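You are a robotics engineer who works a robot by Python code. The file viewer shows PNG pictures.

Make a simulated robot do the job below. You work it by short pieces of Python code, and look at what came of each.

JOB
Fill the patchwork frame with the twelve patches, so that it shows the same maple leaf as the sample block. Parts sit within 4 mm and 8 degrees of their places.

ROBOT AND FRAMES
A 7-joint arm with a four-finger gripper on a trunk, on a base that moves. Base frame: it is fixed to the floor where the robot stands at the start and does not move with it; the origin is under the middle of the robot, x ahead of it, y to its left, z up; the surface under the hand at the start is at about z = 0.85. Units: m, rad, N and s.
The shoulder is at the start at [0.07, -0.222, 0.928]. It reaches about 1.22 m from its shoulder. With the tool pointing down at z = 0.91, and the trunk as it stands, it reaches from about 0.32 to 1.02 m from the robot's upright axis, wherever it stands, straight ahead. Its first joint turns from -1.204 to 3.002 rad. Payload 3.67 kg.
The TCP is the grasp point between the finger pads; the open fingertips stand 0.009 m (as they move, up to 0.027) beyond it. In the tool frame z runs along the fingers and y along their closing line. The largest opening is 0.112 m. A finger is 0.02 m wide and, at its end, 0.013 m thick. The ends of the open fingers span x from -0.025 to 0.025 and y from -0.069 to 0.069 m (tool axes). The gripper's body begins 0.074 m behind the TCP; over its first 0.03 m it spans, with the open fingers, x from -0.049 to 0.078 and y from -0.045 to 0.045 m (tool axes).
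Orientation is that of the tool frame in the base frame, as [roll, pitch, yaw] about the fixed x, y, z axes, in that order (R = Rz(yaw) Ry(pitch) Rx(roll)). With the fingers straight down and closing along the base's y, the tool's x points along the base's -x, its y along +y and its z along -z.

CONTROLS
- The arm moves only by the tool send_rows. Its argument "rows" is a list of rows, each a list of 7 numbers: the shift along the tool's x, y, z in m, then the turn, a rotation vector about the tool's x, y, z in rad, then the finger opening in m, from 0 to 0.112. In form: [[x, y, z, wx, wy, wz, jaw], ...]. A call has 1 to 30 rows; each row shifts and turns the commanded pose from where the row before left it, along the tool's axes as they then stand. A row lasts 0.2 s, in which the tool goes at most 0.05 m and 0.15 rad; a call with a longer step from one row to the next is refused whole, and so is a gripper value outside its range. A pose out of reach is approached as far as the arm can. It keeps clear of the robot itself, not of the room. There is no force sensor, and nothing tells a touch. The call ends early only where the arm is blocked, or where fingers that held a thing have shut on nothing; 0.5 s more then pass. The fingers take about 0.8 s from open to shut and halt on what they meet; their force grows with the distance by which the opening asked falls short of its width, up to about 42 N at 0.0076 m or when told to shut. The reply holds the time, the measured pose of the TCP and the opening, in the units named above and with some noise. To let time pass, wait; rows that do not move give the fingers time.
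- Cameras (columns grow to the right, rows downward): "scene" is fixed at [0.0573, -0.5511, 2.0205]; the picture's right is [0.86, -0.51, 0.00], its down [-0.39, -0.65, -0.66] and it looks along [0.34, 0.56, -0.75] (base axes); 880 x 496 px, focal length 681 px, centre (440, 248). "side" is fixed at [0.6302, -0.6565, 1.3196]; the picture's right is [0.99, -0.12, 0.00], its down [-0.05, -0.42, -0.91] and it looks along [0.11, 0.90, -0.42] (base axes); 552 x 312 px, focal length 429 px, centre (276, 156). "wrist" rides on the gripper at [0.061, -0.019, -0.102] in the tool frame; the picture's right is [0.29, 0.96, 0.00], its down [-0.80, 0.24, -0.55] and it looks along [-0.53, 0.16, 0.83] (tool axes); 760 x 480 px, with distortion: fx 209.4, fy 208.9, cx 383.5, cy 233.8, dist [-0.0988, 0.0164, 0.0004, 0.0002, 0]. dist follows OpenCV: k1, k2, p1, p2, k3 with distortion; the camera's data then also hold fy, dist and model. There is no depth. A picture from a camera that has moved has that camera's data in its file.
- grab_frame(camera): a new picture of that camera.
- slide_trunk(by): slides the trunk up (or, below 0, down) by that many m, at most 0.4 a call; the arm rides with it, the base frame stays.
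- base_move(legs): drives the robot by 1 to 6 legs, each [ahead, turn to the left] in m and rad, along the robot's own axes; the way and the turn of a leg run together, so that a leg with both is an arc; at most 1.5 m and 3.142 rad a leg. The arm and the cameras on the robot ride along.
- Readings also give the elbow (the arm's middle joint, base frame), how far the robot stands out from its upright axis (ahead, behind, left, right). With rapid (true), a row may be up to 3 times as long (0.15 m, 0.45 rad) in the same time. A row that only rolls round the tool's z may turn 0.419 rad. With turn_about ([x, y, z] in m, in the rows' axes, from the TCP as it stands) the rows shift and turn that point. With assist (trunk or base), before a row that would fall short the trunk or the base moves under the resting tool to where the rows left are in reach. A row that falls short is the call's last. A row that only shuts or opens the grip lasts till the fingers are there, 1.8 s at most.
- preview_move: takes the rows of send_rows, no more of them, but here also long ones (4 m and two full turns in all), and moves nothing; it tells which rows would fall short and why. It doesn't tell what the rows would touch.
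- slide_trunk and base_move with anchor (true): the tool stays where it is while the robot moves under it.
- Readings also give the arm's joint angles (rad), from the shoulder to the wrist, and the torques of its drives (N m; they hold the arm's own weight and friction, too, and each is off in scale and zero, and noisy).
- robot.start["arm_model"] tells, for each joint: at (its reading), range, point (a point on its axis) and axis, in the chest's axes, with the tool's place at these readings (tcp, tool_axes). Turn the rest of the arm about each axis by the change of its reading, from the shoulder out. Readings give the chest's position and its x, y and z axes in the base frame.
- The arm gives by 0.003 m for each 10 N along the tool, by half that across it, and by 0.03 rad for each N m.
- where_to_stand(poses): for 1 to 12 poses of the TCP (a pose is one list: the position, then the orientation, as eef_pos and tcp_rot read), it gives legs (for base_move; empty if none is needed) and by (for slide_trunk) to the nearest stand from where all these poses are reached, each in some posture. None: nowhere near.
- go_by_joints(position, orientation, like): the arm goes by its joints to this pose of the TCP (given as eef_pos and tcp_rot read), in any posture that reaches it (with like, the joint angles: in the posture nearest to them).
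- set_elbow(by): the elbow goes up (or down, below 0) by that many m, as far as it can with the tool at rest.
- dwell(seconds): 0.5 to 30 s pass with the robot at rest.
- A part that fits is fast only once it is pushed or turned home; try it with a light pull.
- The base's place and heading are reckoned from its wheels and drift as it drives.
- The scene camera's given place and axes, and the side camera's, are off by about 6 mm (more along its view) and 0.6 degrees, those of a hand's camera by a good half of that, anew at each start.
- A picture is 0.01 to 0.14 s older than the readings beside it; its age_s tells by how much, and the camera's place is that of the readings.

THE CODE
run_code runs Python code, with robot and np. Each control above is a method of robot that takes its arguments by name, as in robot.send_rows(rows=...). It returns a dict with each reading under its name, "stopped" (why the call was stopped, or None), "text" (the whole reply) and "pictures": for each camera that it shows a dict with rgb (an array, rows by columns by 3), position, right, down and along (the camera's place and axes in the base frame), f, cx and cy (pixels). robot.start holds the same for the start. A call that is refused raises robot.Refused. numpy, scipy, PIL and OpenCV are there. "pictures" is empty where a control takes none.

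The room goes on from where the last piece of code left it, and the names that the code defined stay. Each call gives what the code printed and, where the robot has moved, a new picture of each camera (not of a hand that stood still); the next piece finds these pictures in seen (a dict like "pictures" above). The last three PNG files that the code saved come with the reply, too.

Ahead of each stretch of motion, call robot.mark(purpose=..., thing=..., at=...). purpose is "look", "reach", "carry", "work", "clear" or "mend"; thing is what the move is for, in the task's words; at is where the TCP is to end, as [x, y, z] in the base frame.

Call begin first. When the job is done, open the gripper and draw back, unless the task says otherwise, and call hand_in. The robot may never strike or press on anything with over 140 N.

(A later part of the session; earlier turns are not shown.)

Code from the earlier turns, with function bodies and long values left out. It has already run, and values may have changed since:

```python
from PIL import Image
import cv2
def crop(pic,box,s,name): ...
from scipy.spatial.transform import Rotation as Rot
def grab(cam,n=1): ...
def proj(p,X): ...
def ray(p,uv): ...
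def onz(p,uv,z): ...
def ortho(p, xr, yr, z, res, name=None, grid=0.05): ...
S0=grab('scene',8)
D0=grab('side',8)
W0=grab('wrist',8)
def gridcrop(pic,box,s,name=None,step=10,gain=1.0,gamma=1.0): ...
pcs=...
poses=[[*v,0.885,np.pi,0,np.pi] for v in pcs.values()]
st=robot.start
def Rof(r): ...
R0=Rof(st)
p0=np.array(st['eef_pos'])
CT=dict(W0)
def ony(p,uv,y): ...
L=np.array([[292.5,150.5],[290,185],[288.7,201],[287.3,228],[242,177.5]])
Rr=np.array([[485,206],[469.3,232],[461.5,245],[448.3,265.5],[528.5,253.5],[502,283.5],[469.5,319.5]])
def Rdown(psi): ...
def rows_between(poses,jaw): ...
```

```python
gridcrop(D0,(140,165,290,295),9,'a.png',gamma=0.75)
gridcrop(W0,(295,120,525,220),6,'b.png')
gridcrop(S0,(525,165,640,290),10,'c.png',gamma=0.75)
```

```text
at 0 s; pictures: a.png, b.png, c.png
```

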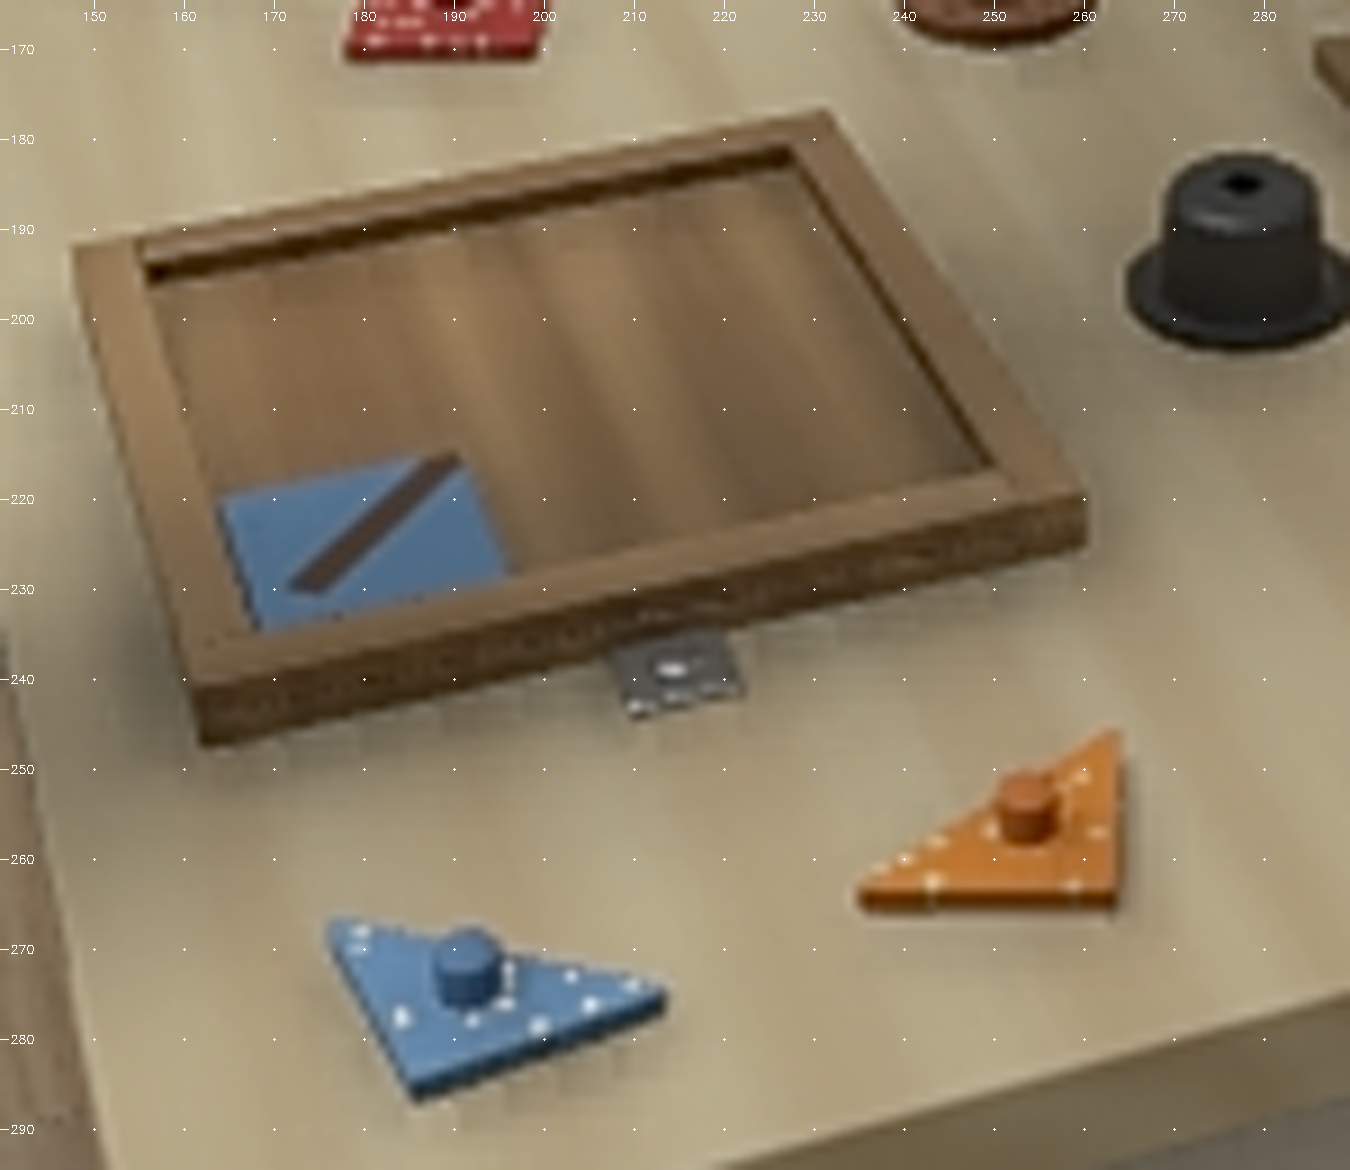

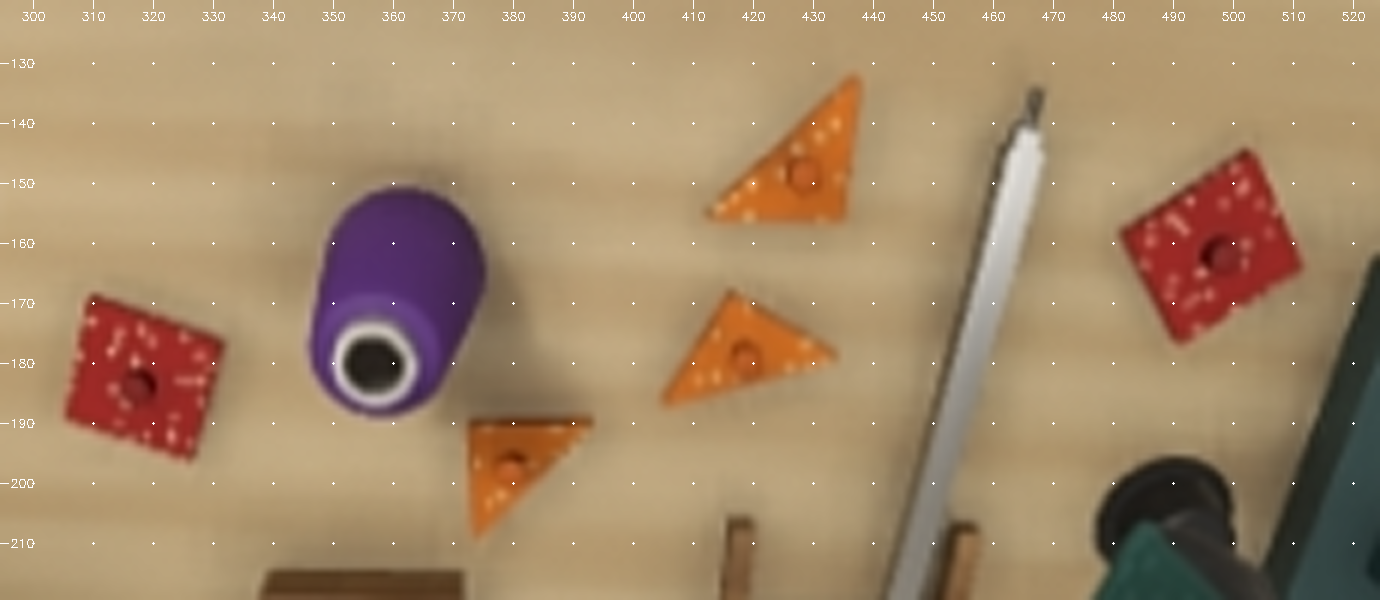

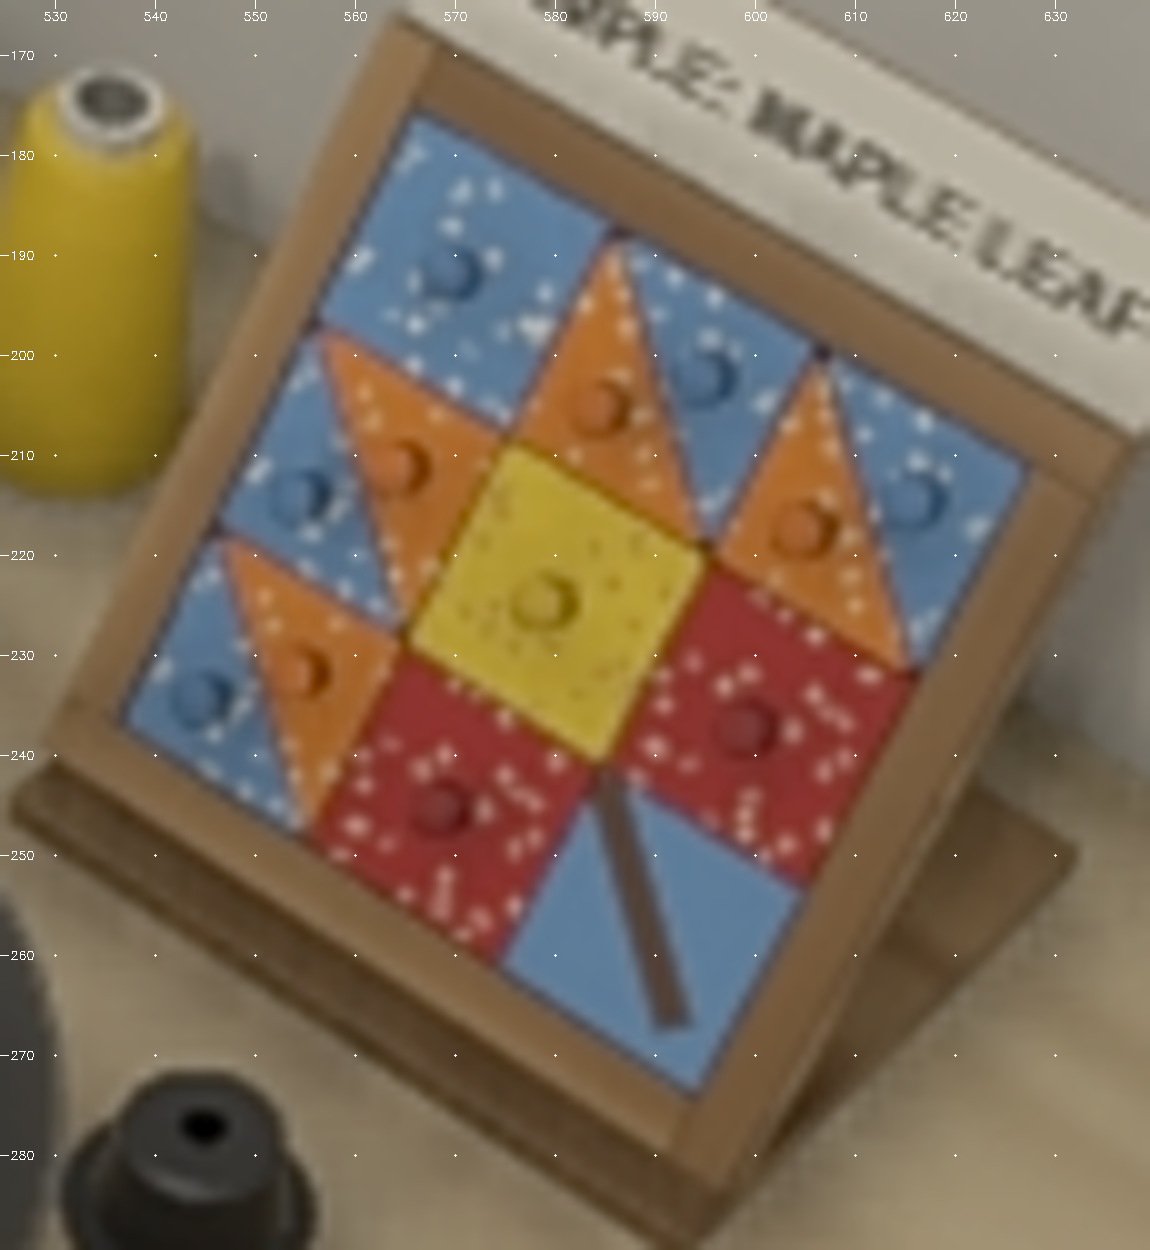

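```python
ZT=0.85
o=onz(D0,np.array([[147.5,191.6],[231.3,176.6],[260.3,219.4],[160.8,241.3]]),0.868); print(o,np.linalg.norm(o-np.roll(o,1,0),axis=1))
i=onz(D0,np.array([[155.5,193.7],[227.4,180.6],[250.3,216.6],[168.5,234.8]]),0.868); print(i,np.linalg.norm(i-np.roll(i,1,0),axis=1))
def height(p,uvb,uvt,zb):
    B=onz(p,uvb,zb); hs=np.linspace(0,0.3,3001); q=proj(p,B+hs[:,None]*[0,0,1]); k=np.argmin(np.linalg.norm(q-uvt,axis=1)); return B,hs[k]
print('frame h',height(D0,[162,247.8],[160.8,241.3],0.855),height(D0,[260.4,225.3],[260.3,219.4],0.855))
print('rim',height(D0,[156,196.3],[155.5,193.7],0.862))
print('thick',height(D0,[250,265.8],[250,263.3],0.855))
print('knob',height(D0,[253.7,258.3],[253.6,254.6],0.86),height(D0,[192,276.7],[191.3,272.6],0.86))
print('knob d',np.linalg.norm(onz(D0,[187.7,272],0.865)-onz(D0,[195.3,272],0.865)),np.linalg.norm(onz(D0,[250.2,254],0.865)-onz(D0,[257.2,254],0.865)))
t=onz(W0,np.array([[309.3,168.2],[332.2,176.2],[327,196.7],[305.2,189.2]]),0.855); print(t,np.linalg.norm(t-np.roll(t,1,0),axis=1))
t=onz(W0,np.array([[435.3,156.6],[410.8,156.4],[438.4,130]]),0.855); print(t,np.linalg.norm(t-np.roll(t,1,0),axis=1))
print('purple',height(D0,[165,152],[161.5,116],0.855))
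print('rod',height(D0,[224,150],[222,115],0.855))
def tri2(p1,uv1,p2,uv2):
    d1=ray(p1,uv1);d2=ray(p2,uv2); A=np.stack([d1,-d2],1); t=np.linalg.lstsq(A,p2['position']-p1['position'],rcond=None)[0]
    return p1['position']+t[0]*d1,p2['position']+t[1]*d2
print('sample TL',tri2(S0,[573.5,149.5],D0,[339,82]),'TR',tri2(S0,[648.5,190.5],D0,[388,106]))
print('sample BL',tri2(S0,[528.5,240],D0,[290,165]),'BR',tri2(S0,[596,283],D0,[327,204]))
print('yellow cone',tri2(S0,[535.6,174.7],D0,[313,115]))
print('purple cone',tri2(S0,[378.5,224.5],D0,[161.5,116]))
print('board TR',tri2(S0,[523,99],D0,[313,46]),'TL',tri2(S0,[389,27],D0,[256,23]))
crop(D0,(100,0,340,190),6,'a.png')
```

```text
[[ 0.4545  0.1622  0.868 ]
 [ 0.6326  0.2096  0.868 ]
 [ 0.6827  0.028   0.868 ]
 [ 0.5039 -0.0199  0.868 ]] [0.1887 0.1843 0.1884 0.1851]
[[ 0.4725  0.1511  0.868 ]
 [ 0.6235  0.1915  0.868 ]
 [ 0.6645  0.0399  0.868 ]
 [ 0.5152 -0.0018  0.868 ]] [0.1588 0.1563 0.157  0.155 ]
frame h (array([ 0.5047, -0.0212,  0.855 ]), np.float64(0.013999999999999999)) (array([0.6826, 0.0275, 0.855 ]), np.float64(0.0133))
rim (array([0.4729, 0.1506, 0.862 ]), np.float64(0.006299999999999999))
thick (array([ 0.6552, -0.0881,  0.855 ]), np.float64(0.0052))
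knob (array([ 0.6624, -0.0757,  0.86  ]), np.float64(0.007699999999999999)) (array([ 0.5621, -0.1097,  0.86  ]), np.float64(0.008199999999999999))
knob d 0.012081530526649453 0.011801257241002524
[[0.4962 0.263  0.855 ]
 [0.5004 0.314  0.855 ]
 [0.5519 0.3104 0.855 ]
 [0.5473 0.2593 0.855 ]] [0.0512 0.0511 0.0516 0.0513]
[[0.397  0.5123 0.855 ]
 [0.412  0.4633 0.855 ]
 [0.3471 0.4973 0.855 ]] [0.0521 0.0512 0.0733]
purple (array([0.4636, 0.3945, 0.855 ]), np.float64(0.09949999999999999))
rod (array([0.6173, 0.3889, 0.855 ]), np.float64(0.09789999999999999))
sample TL (array([0.8758, 0.2598, 1.0598]), array([0.8825, 0.2594, 1.0652])) TR (array([0.9255, 0.0813, 1.0618]), array([0.9304, 0.0807, 1.0658]))
sample BL (array([0.7566, 0.2266, 0.8696]), array([0.7697, 0.2295, 0.8795])) BR (array([0.808 , 0.0516, 0.8698]), array([0.8171, 0.0535, 0.8767]))
yellow cone (array([0.8308, 0.3176, 0.9622]), array([0.8387, 0.3181, 0.9684]))
purple cone (array([0.4566, 0.3721, 0.9523]), array([0.4683, 0.3769, 0.9608]))
board TR (array([0.8418, 0.4056, 1.1113]), array([0.8506, 0.4052, 1.1183])) TL (array([0.7283, 0.8141, 1.1105]), array([0.7406, 0.8145, 1.1201]))
at 0 s; pictures: a.png
```

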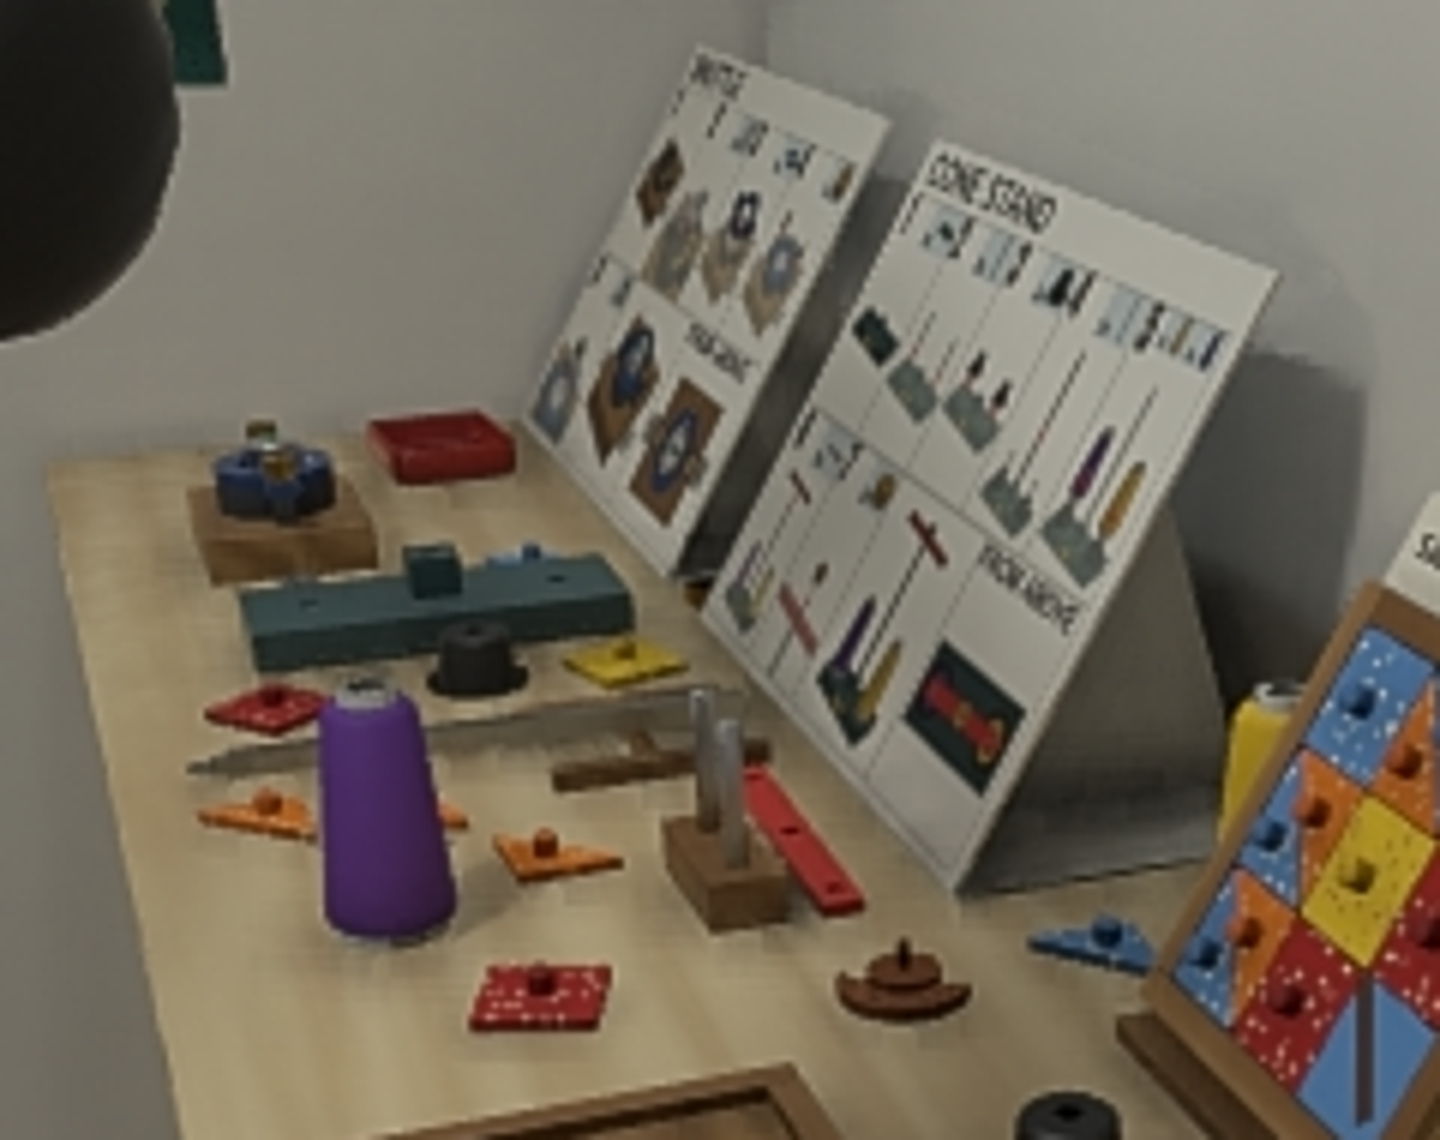

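```python
import time
np.set_printoptions(precision=5,suppress=True,linewidth=150)
ims=[]
t0=time.time()
for i in range(5):
    p=robot.grab_frame(camera='wrist')['pictures']['wrist']; print(p['position'],p['right'],p['along']); ims.append(p['rgb'].astype(float))
print(time.time()-t0,np.std(ims,0).mean(),[i.mean() for i in ims])
print(seen['wrist']['position'],seen['wrist']['right'])
print('left wall',onz(W0,np.array([[533,110],[563,10]]),0.0))
print('table corners',onz(S0,np.array([[134,111],[548,447],[698,280]]),0.85))
r=robot.preview_move(rows=[[0,0,0,0,0,0,0.112]]); print({k:v for k,v in r.items() if k!='pictures'})
import os; print(os.cpu_count())
```

```text
[0.3304 0.379  1.2997] [-0.2873  0.9579  0.0016] [ 0.5295  0.1602 -0.833 ]
[0.3304 0.379  1.2997] [-0.2873  0.9579  0.0016] [ 0.5295  0.1602 -0.833 ]
[0.3304 0.379  1.2997] [-0.2873  0.9579  0.0016] [ 0.5295  0.1602 -0.833 ]
[0.3304 0.379  1.2997] [-0.2873  0.9579  0.0016] [ 0.5295  0.1602 -0.833 ]
[0.3304 0.379  1.2997] [-0.2873  0.9579  0.0016] [ 0.5295  0.1602 -0.833 ]
1.8307573795318604 3.8774544137650215 [np.float64(93.91986385233918), np.float64(100.34968201754386), np.float64(97.92898483187135), np.float64(89.3961211622807), np.float64(97.56112573099415)]
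[0.3304 0.379  1.2997] [-0.2873  0.9579  0.0016]
left wall [[ 0.09947  1.20082  0.     ]
 [-0.31813  1.079    0.     ]]
table corners [[ 0.11403  1.18815  0.85   ]
 [ 0.50315 -0.18836  0.85   ]
 [ 1.01782 -0.04622  0.85   ]]
{'stopped': None, 'text': 'every row is in reach', 'every row is in reach': ''}
2
at 0 s; pictures: scene, wrist, side
```

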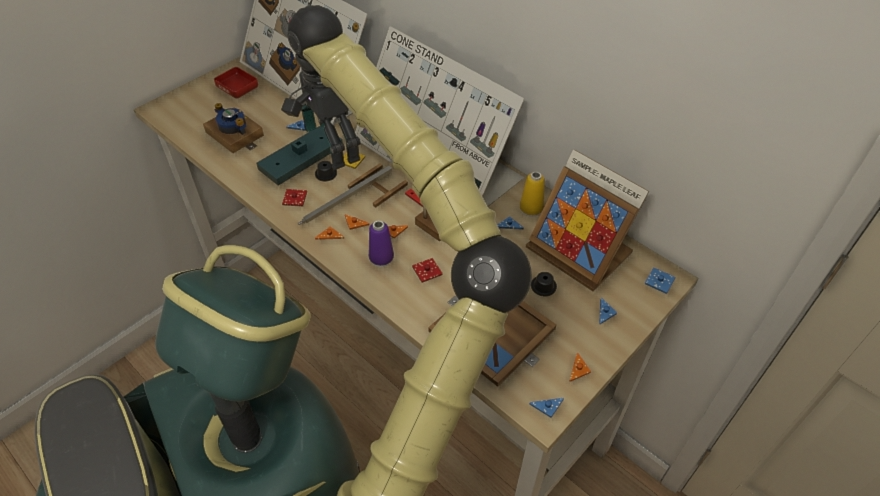

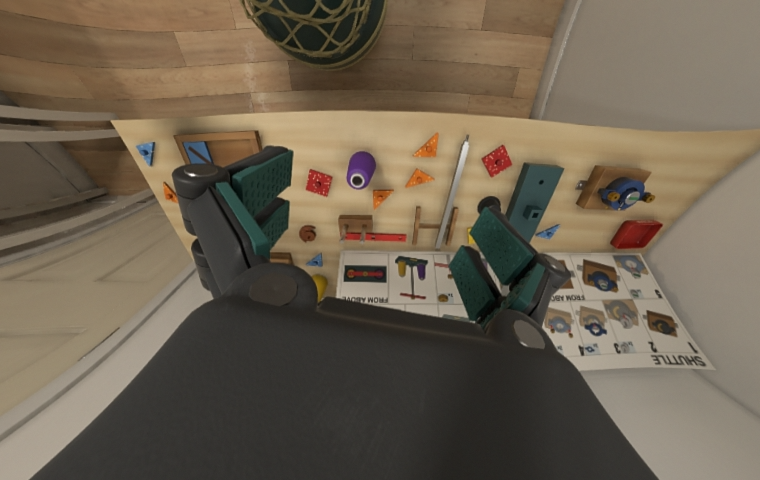

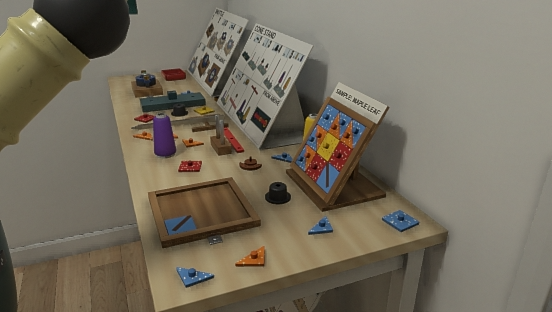

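```python
TH=np.radians(15.3); vv=np.array([np.cos(TH),np.sin(TH)]); uu=np.array([np.sin(TH),-np.cos(TH)])
k=8.7
slots=dict(Rr=(52,0),Btr=(52+k,52+k),Otr=(52-k,52-k),Btm=(k,52+k),BS=(-52,52),Otm=(-k,52-k),Bbl=(-52-k,-52-k),Obl=(-52+k,-52+k),Rb=(0,-52),Bml=(-52-k,-k),Oml=(-52+k,k),Y=(0,0))
XK=16
def knob_clear(s,placed,psi,w=20):
    ex=np.array([np.cos(np.radians(psi)),np.sin(np.radians(psi))]); ey=np.array([ex[1],-ex[0]]); best=99
    for q in placed:
        d=np.array(slots[q])-slots[s]; d=d[0]*uu+d[1]*vv; x=d@ex+XK; y=abs(d@ey)
        best=min(best,np.hypot(max(abs(x)-25,0),max(y-w/2-13,0))-6)
    return best
def ranges(ok,psis):
    out=[];s=None
    for p,o in zip(psis,ok):
        if o and s is None: s=p
        if not o and s is not None: out.append((int(s),int(p-5))); s=None
    if s is not None: out.append((int(s),int(psis[-1])))
    return out
psis=np.arange(-130,231,5)
order=['Rr','Btr','Otr','Btm','BS','Bbl','Obl','Otm','Rb','Bml','Oml','Y']
for i,s in enumerate(order):
    c=np.array([knob_clear(s,order[:i],p) for p in psis]); print(s,'>2',ranges(c>2,psis),'>5',ranges(c>5,psis))
# obstacles as point clouds
def cyl(c,r0,r1,h,z0=0.85):
    a=np.linspace(0,2*np.pi,24,endpoint=False); out=[]
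    for t in np.linspace(0,1,max(3,int(h/0.005))):
        r=r0+(r1-r0)*t; out.append(np.stack([c[0]+r*np.cos(a),c[1]+r*np.sin(a),np.full(24,z0+h*t)],1))
    out.append([[c[0],c[1],z0+h]])
    return np.concatenate(out)
def quad(A,B,C,D,st=0.006):
    A,B,C,D=map(np.array,(A,B,C,D)); s=np.linspace(0,1,int(np.linalg.norm(B-A)/st)+2)[:,None,None]; t=np.linspace(0,1,int(np.linalg.norm(D-A)/st)+2)[None,:,None]
    return ((A*(1-s)+B*s)*(1-t)+(D*(1-s)+C*s)*t).reshape(-1,3)
print('teal top',onz(W0,np.array([[524,163],[563,168],[529,240]]),0.88), 'h',height(D0,[142.5,111.5],[141.5,105],0.855))
print('bar',onz(W0,np.array([[466,142]]),0.862),onz(W0,np.array([[438,249]]),0.875))
OBS=dict(purple=cyl((0.458,0.37),0.028,0.018,0.107),ycone=cyl((0.835,0.318),0.028,0.018,0.107),
 rod1=cyl((0.602,0.412),0.005,0.005,0.1),rod2=cyl((0.614,0.368),0.005,0.005,0.1),
 rodbase=quad((0.572,0.42,0.875),(0.592,0.345,0.875),(0.632,0.356,0.875),(0.612,0.431,0.875)),
 cap1=cyl((0.72,0.116),0.028,0.018,0.035),cap2=cyl((0.465,0.686),0.028,0.018,0.035),shut=cyl((0.67,0.275),0.028,0.005,0.03),
 board=quad((0.70,0.37,0.85),(0.588,0.78,0.85),(0.732,0.815,1.115),(0.845,0.405,1.115)),
 board2=quad((0.575,0.83,0.85),(0.47,1.21,0.85),(0.614,1.25,1.115),(0.72,0.868,1.115)),
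 sample=quad((0.755,0.228,0.865),(0.805,0.05,0.865),(0.928,0.081,1.065),(0.878,0.26,1.065)),
 samplebase=quad((0.755,0.228,0.862),(0.805,0.05,0.862),(0.95,0.09,0.862),(0.90,0.268,0.862)),
 teal=quad((0.342,0.708,0.88),(0.323,0.785,0.88),(0.535,0.843,0.88),(0.555,0.766,0.88)),tealpost=cyl((0.44,0.775),0.018,0.018,0.055),
 bar=quad((0.345,0.553,0.865),(0.342,0.566,0.865),(0.607,0.614,0.88),(0.61,0.601,0.88)),
 hrest=quad((0.49,0.605,0.863),(0.488,0.615,0.863),(0.595,0.64,0.863),(0.598,0.63,0.863)),
 shuttle=cyl((0.32,0.975),0.07,0.045,0.08))
BOX=[((-0.026,-0.03,-0.01),(0.026,0.03,0.027)),((-0.03,-0.045,-0.074),(0.03,0.045,-0.01)),((-0.049,-0.045,-0.104),(0.078,0.045,-0.074)),((-0.05,-0.05,-0.16),(0.095,0.05,-0.104)),((-0.055,-0.055,-0.28),(0.055,0.055,-0.16))]
def clearance(p,R):
    best=(9,None)
    for n,Pn in OBS.items():
        Q=(Pn-p)@R
        for lo,hi in BOX:
            d=np.linalg.norm(np.maximum(np.maximum(np.array(lo)-Q,Q-np.array(hi)),0),axis=1).min()
            if d<best[0]: best=(d,n)
    return best
for n,v in pcs.items():
    c=np.array([clearance(np.array([*v,0.8835])-Rdown(p)[:,0]*XK/1000,Rdown(p))[0] for p in psis])*1000
    print(n,'>8',ranges(c>8,psis),'>15',ranges(c>15,psis),'max',c.max().round(1),psis[c.argmax()])
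```

```text
Rr >2 [(-130, 230)] >5 [(-130, 230)]
Btr >2 [(-130, 230)] >5 [(-130, 230)]
Otr >2 [(-75, -20)] >5 [(-65, -25)]
Btm >2 [(-130, 25), (145, 230)] >5 [(-130, 15), (150, 230)]
BS >2 [(-130, 230)] >5 [(-130, 230)]
Bbl >2 [(-130, 230)] >5 [(-130, 230)]
Obl >2 [(105, 195)] >5 [(115, 185)]
Otm >2 [(-40, 15)] >5 [(-35, 5)]
Rb >2 [(-40, 225)] >5 [(-35, 220)]
Bml >2 [(-130, -25), (100, 230)] >5 [(-130, -30), (105, 230)]
Oml >2 [(105, 110)] >5 []
Y >2 [(-40, -25), (0, 30), (55, 65), (90, 120), (145, 160)] >5 [(-35, -30), (60, 60), (150, 155)]
teal top [[0.34608 0.68658 0.88   ]
 [0.3252  0.77844 0.88   ]
 [0.50792 0.82532 0.88   ]] h (array([0.35285, 0.73435, 0.855  ]), np.float64(0.0225))
bar [[0.35005 0.55765 0.862  ]] [[0.60529 0.60889 0.875  ]]
BS >8 [(-130, -130), (-90, -55), (-15, 65), (170, 230)] >15 [(-5, 60), (175, 225)] max 30.8 195
B1 >8 [(-130, -80), (-60, 190), (210, 220), (230, 230)] >15 [(-115, -90), (-50, 180)] max 34.8 110
O1 >8 [(-130, 230)] >15 [(-130, 230)] max 151.8 75
B2 >8 [(-130, 230)] >15 [(-130, 230)] max 222.7 -35
B3 >8 [] >15 [] max 5.3 -80
R1 >8 [(-130, 230)] >15 [(-130, -100), (-75, -30), (-5, 85), (100, 155), (170, 230)] max 39.2 220
O2 >8 [(-80, -50), (-40, -25), (110, 120), (155, 165)] >15 [] max 13.9 -60
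O3 >8 [(-130, 230)] >15 [(-130, 230)] max 44.0 95
O4 >8 [(-130, 230)] >15 [(-130, 230)] max 53.8 110
R2 >8 [(-130, 230)] >15 [(-100, -55), (-15, 215)] max 32.7 100
Y >8 [(-130, 230)] >15 [(-85, -65), (0, 20), (75, 125), (195, 200)] max 24.7 100
B4 >8 [(-130, 230)] >15 [(-130, 30), (95, 120), (180, 230)] max 39.7 -75
at 0 s; pictures: none, as the robot has not moved
```

```python
from scipy.spatial.transform import Slerp
import pickle
def Rtool(psi,tilt=0):
    return Rdown(psi)@Rot.from_rotvec([0,-np.radians(tilt),0]).as_matrix()
print(Rtool(0,15))
CMD=dict(p=p0.copy(),R=R0.copy(),jaw=0.112)
VIEWS=[]
def grabf(cam,n=6):
    acc=0
    for i in range(n):
        p=robot.grab_frame(camera=cam)['pictures'][cam]; acc=acc+p['rgb'].astype(np.float32)
    p=dict(p); p['img']=acc/n; p['rgb']=np.clip(acc/n+0.5,0,255).astype(np.uint8); return p
def snap(r,tag,n=6):
    p=grabf('wrist',n); p['r']={k:v for k,v in r.items() if k not in('pictures','arm_model')}; p['tag']=tag; p['cmd']={k:np.copy(v) for k,v in CMD.items()}
    VIEWS.append(p); return p
snap(st,'start',10)
def curve(pts,n=400):
    # Bezier through control points
    from math import comb
    pts=np.array(pts,float); m=len(pts)-1; t=np.linspace(0,1,n)[:,None]
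    return sum(comb(m,i)*t**i*(1-t)**(m-i)*pts[i] for i in range(m+1))
def plan(path,R1,jaw1=None,rot=(0,1),jw=(0,1),vmax=0.042,wmax=0.135,acc=0.35,nmin=1,start=None):
    s0=start or CMD
    path=np.array(path); ds=np.linalg.norm(np.diff(path,axis=0),axis=1); s=np.r_[0,np.cumsum(ds)]; f=s/s[-1] if s[-1]>1e-7 else np.linspace(0,1,len(path))
    rv=Rot.from_matrix(s0['R'].T@R1).as_rotvec(); ang=np.linalg.norm(rv)
    def sm(f,ab): x=np.clip((f-ab[0])/(ab[1]-ab[0]),0,1); return x if ab==(0,1) else 0.5*x+0.5*x*x*(3-2*x)
    g=sm(f,rot); cost=np.r_[0,np.cumsum(np.maximum(ds/vmax,np.diff(g)*ang/wmax)+1e-9)]
    n=nmin
    while True:
        k=np.arange(n); v=np.minimum(1,np.minimum((k+1)*acc,(n-k)*acc))
        if v.sum()>=cost[-1]: break
        n+=1
    c=np.cumsum(v)/v.sum()*cost[-1]; idx=np.interp(c,cost,np.arange(len(path)))
    out=[]; j0=s0['jaw']; j1=j0 if jaw1 is None else jaw1; jl=j0
    for m,i in enumerate(idx):
        p=np.array([np.interp(i,np.arange(len(path)),path[:,a]) for a in range(3)]); gi=np.interp(i,np.arange(len(path)),g); fi=np.interp(i,np.arange(len(path)),f)
        j=j0+(j1-j0)*float(np.clip((fi-jw[0])/(jw[1]-jw[0]),0,1))
        if abs(j-j1)<0.004: j=j1 if abs(j-j0)>1e-9 or j0==j1 else j0
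        elif abs(j-jl)<0.004: j=jl
        jl=j
        out.append((p,s0['R']@Rot.from_rotvec(rv*gi).as_matrix(),j))
    return out
def torows(way):
    rows=[];p,R=CMD['p'],CMD['R']
    for q,Q,j in way:
        rows.append([float(x) for x in (*(R.T@(q-p)),*Rot.from_matrix(R.T@Q).as_rotvec(),j)]); p,R=q,Q
    return rows
def minclear(way):
    best=(9,None); p,R=CMD['p'],CMD['R']
    for q,Q,j in way:
        for pp in ((p+q)/2,q):
            c=clearance(pp,Q)
            if c[0]<best[0]: best=c
        p,R=q,Q
    return round(best[0]*1000,1),best[1]
def go(way,check=True):
    rows=torows(way); assert len(rows)<=30,len(rows)
    if check:
        t=robot.preview_move(rows=rows)['text']
        if not t.startswith('every row is in reach'): raise Exception(t)
    r=robot.send_rows(rows=rows)
    CMD.update(p=way[-1][0].copy(),R=way[-1][1].copy(),jaw=way[-1][2])
    print(len(rows),'rows; stopped',r['stopped'],'t',r['time_s'],'pos',r['eef_pos'],'err mm',((np.array(r['eef_pos'])-CMD['p'])*1000).round(1),'rot err',Rot.from_matrix(Rof(r)@CMD['R'].T).as_rotvec().round(4),'grip',r['grip_width'],'\n  q',r['joint angles'],'elbow',r['elbow'],'chest',r['chest position'])
    if r['stopped']: print(r['text']); raise Exception('stopped')
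    return r
R=Rtool(142); tgt=np.array([0.521,0.286,0.99])-Rtool(131)[:,0]*0.016
robot.mark(purpose='reach',thing='red square patch',at=[float(tgt[0]),float(tgt[1]),0.884])
way=plan(curve([CMD['p'],tgt+[0,0,0.08],tgt]),R,0.06); print(minclear(way))
r=go(way); V=snap(r,'R1 high')
crop(V,(130,0,630,340),3,'a.png')
```

```text
[[ 0.96593  0.      -0.25882]
 [-0.      -1.      -0.     ]
 [-0.25882  0.      -0.96593]]
(np.float64(73.4), 'purple')
9 rows; stopped None t 2.2 pos [0.5332, 0.2753, 0.9914] err mm [1.7 1.4 1.4] rot err [0.0037 0.0022 0.0076] grip 0.0604 
  q [2.159, 0.04, 1.532, 1.641, 2.159, 1.518, -0.911] elbow [0.5029, -0.2058, 1.2142] chest [0.0003, -0.0006, 0.9272]
at 2 s; pictures: scene, wrist, side, a.png
```

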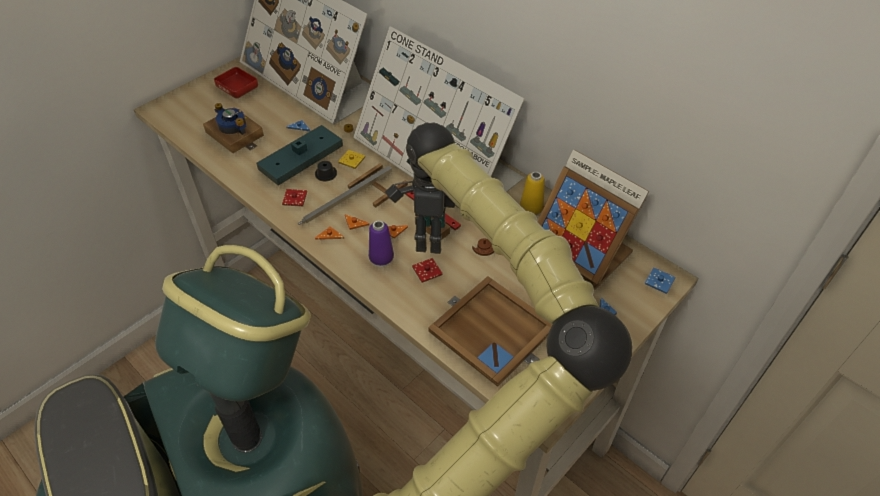

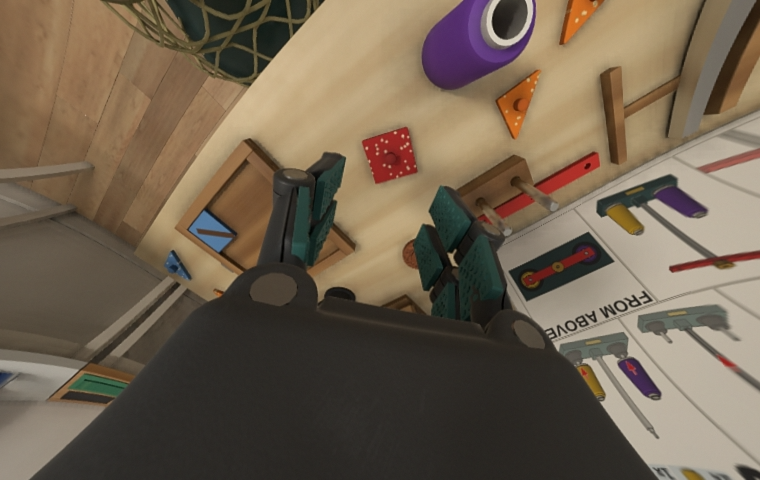

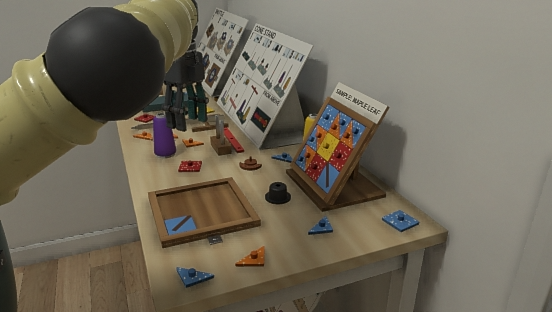

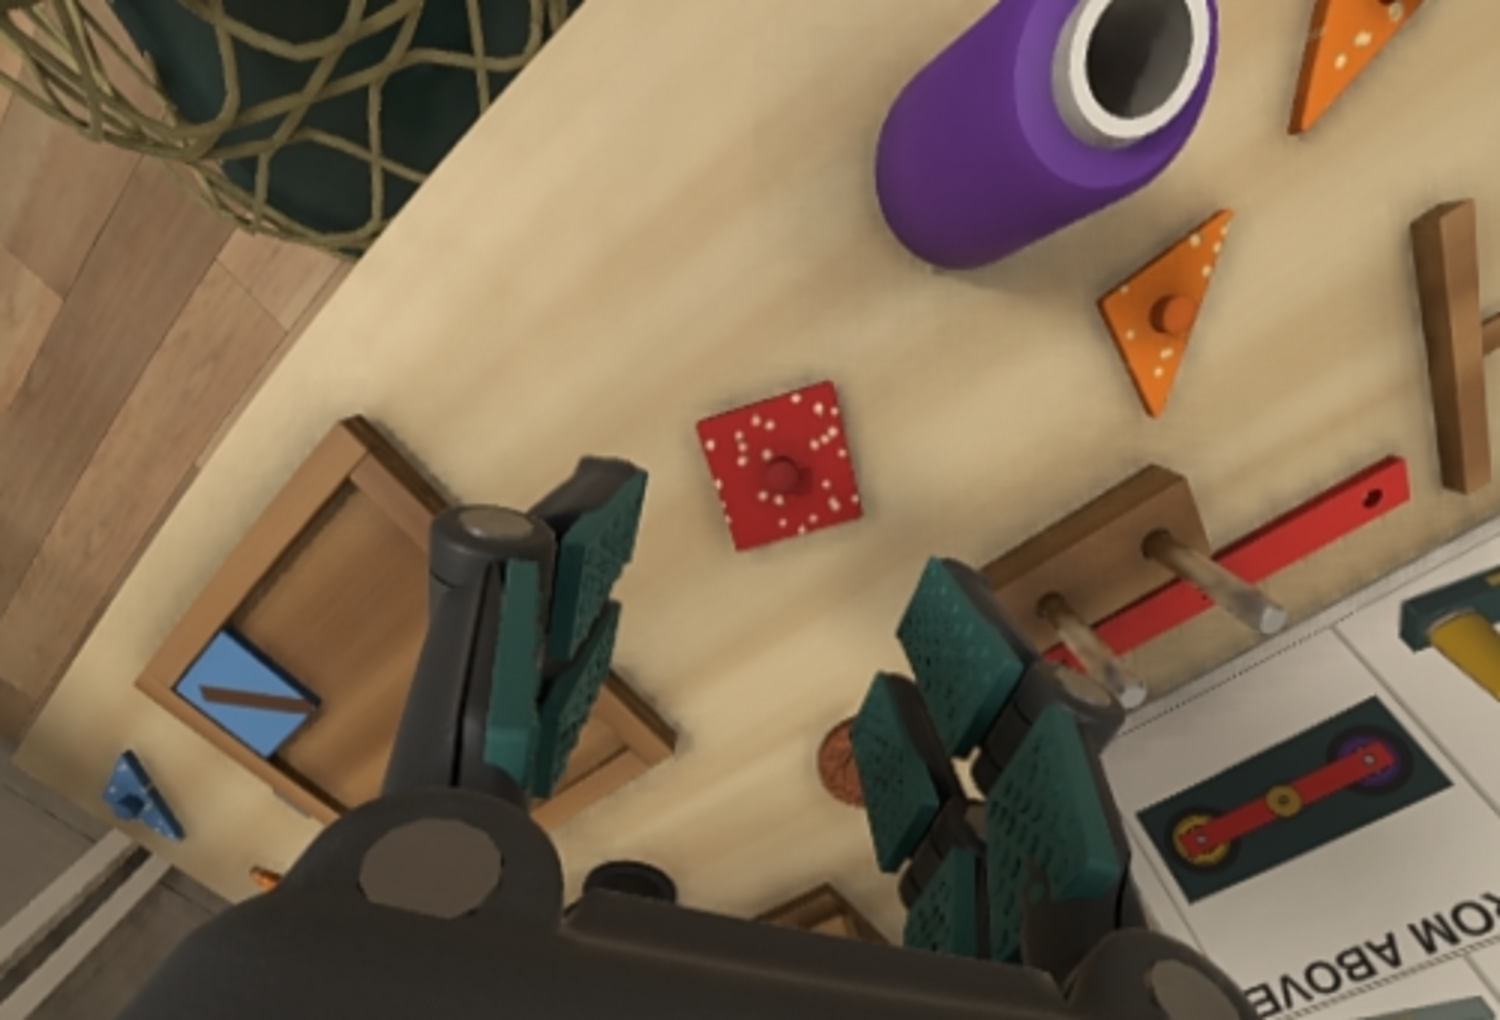

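```python
def camT(p):
    M=np.stack([p['right'],p['down'],p['along']],1); U,_,Vt=np.linalg.svd(M); return np.array(p['position'],float),U@Vt
for n,p in (('reply',r['pictures'].get('wrist')),('snap',V),('seen',seen['wrist']),('now',robot.grab_frame(camera='wrist')['pictures']['wrist'])):
    if p is None: continue
    c,M=camT(p); Rr_=Rof(r); print(n,c,Rot.from_matrix(M).as_rotvec(),'mount',Rr_.T@(c-r['eef_pos']),Rot.from_matrix(Rr_.T@M).as_rotvec(),'vs cmd',CMD['R'].T@(c-CMD['p']),Rot.from_matrix(CMD['R'].T@M).as_rotvec())
c,M=camT(W0); print('start mount',R0.T@(c-p0),Rot.from_matrix(R0.T@M).as_rotvec())
AM=st['arm_model']
def fk(q,r):
    T=np.eye(4)
    for a,pt,ax,qq in zip(AM['at'],AM['point'],AM['axis'],q):
        ax=np.array(ax)/np.linalg.norm(ax); Q=Rot.from_rotvec(ax*(qq-a)).as_matrix(); E=np.eye(4); E[:3,:3]=Q; E[:3,3]=np.array(pt)-Q@pt; T=T@E
    C=np.array(r['chest axes']).T
    return np.array(r['chest position'])+C@(T[:3,:3]@AM['tcp']+T[:3,3]),C@T[:3,:3]@np.array(AM['tool_axes']).T
pf,Rf=fk(r['joint angles'],r); print(pf,r['eef_pos'],CMD['p'])
print(r['text'])
S1=grabf('scene',10); D1=grabf('side',10)
crop(S1,(350,110,510,290),6,'a.png'); crop(D1,(130,30,260,180),7,'b.png')
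```

```text
snap [0.4727 0.2992 1.0934] [2.16179 1.48856 0.45042] mount [ 0.06294 -0.01778 -0.10178] [-0.50447 -0.3765   1.23993] vs cmd [ 0.06189 -0.01628 -0.1034 ] [-0.50429 -0.36993  1.23379]
seen [0.4727 0.2992 1.0934] [2.16179 1.48856 0.45042] mount [ 0.06294 -0.01778 -0.10178] [-0.50447 -0.3765   1.23993] vs cmd [ 0.06189 -0.01628 -0.1034 ] [-0.50429 -0.36993  1.23379]
now [0.4727 0.2992 1.0934] [2.16179 1.48856 0.45042] mount [ 0.06294 -0.01778 -0.10178] [-0.50447 -0.3765   1.23993] vs cmd [ 0.06189 -0.01628 -0.1034 ] [-0.50429 -0.36993  1.23379]
start mount [ 0.06224 -0.01726 -0.10223] [-0.50328 -0.37297  1.23712]
[0.53261 0.275   0.99043] [0.5332, 0.2753, 0.9914] [0.5315  0.27392 0.99   ]
time_s: 2.2
eef_pos: [0.5332, 0.2753, 0.9914]
tcp_rot: [3.14, -0.004, 2.486]
grip_width: 0.0604
joint angles: [2.159, 0.04, 1.532, 1.641, 2.159, 1.518, -0.911]
joint torques: [38.28, 11.33, 16.49, -10.03, -0.02, 0.11, -0.07]
elbow: [0.5029, -0.2058, 1.2142]
joints allow a turn about the tool's z of: [4.363, -2.269]
trunk travel left (down, up): [-0.376, 0.464]
robot x, y, heading: [0.0055, -0.0031, 0.003]
stands out: [0.61, 0.28, 0.329, 0.3]
chest position: [0.0003, -0.0006, 0.9272]
chest axes: [[1.0, 0.0, -0.0002], [0.0, 1.0, 0.0001], [0.0002, -0.0001, 1.0]]
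at 2 s; pictures: a.png, b.png
```

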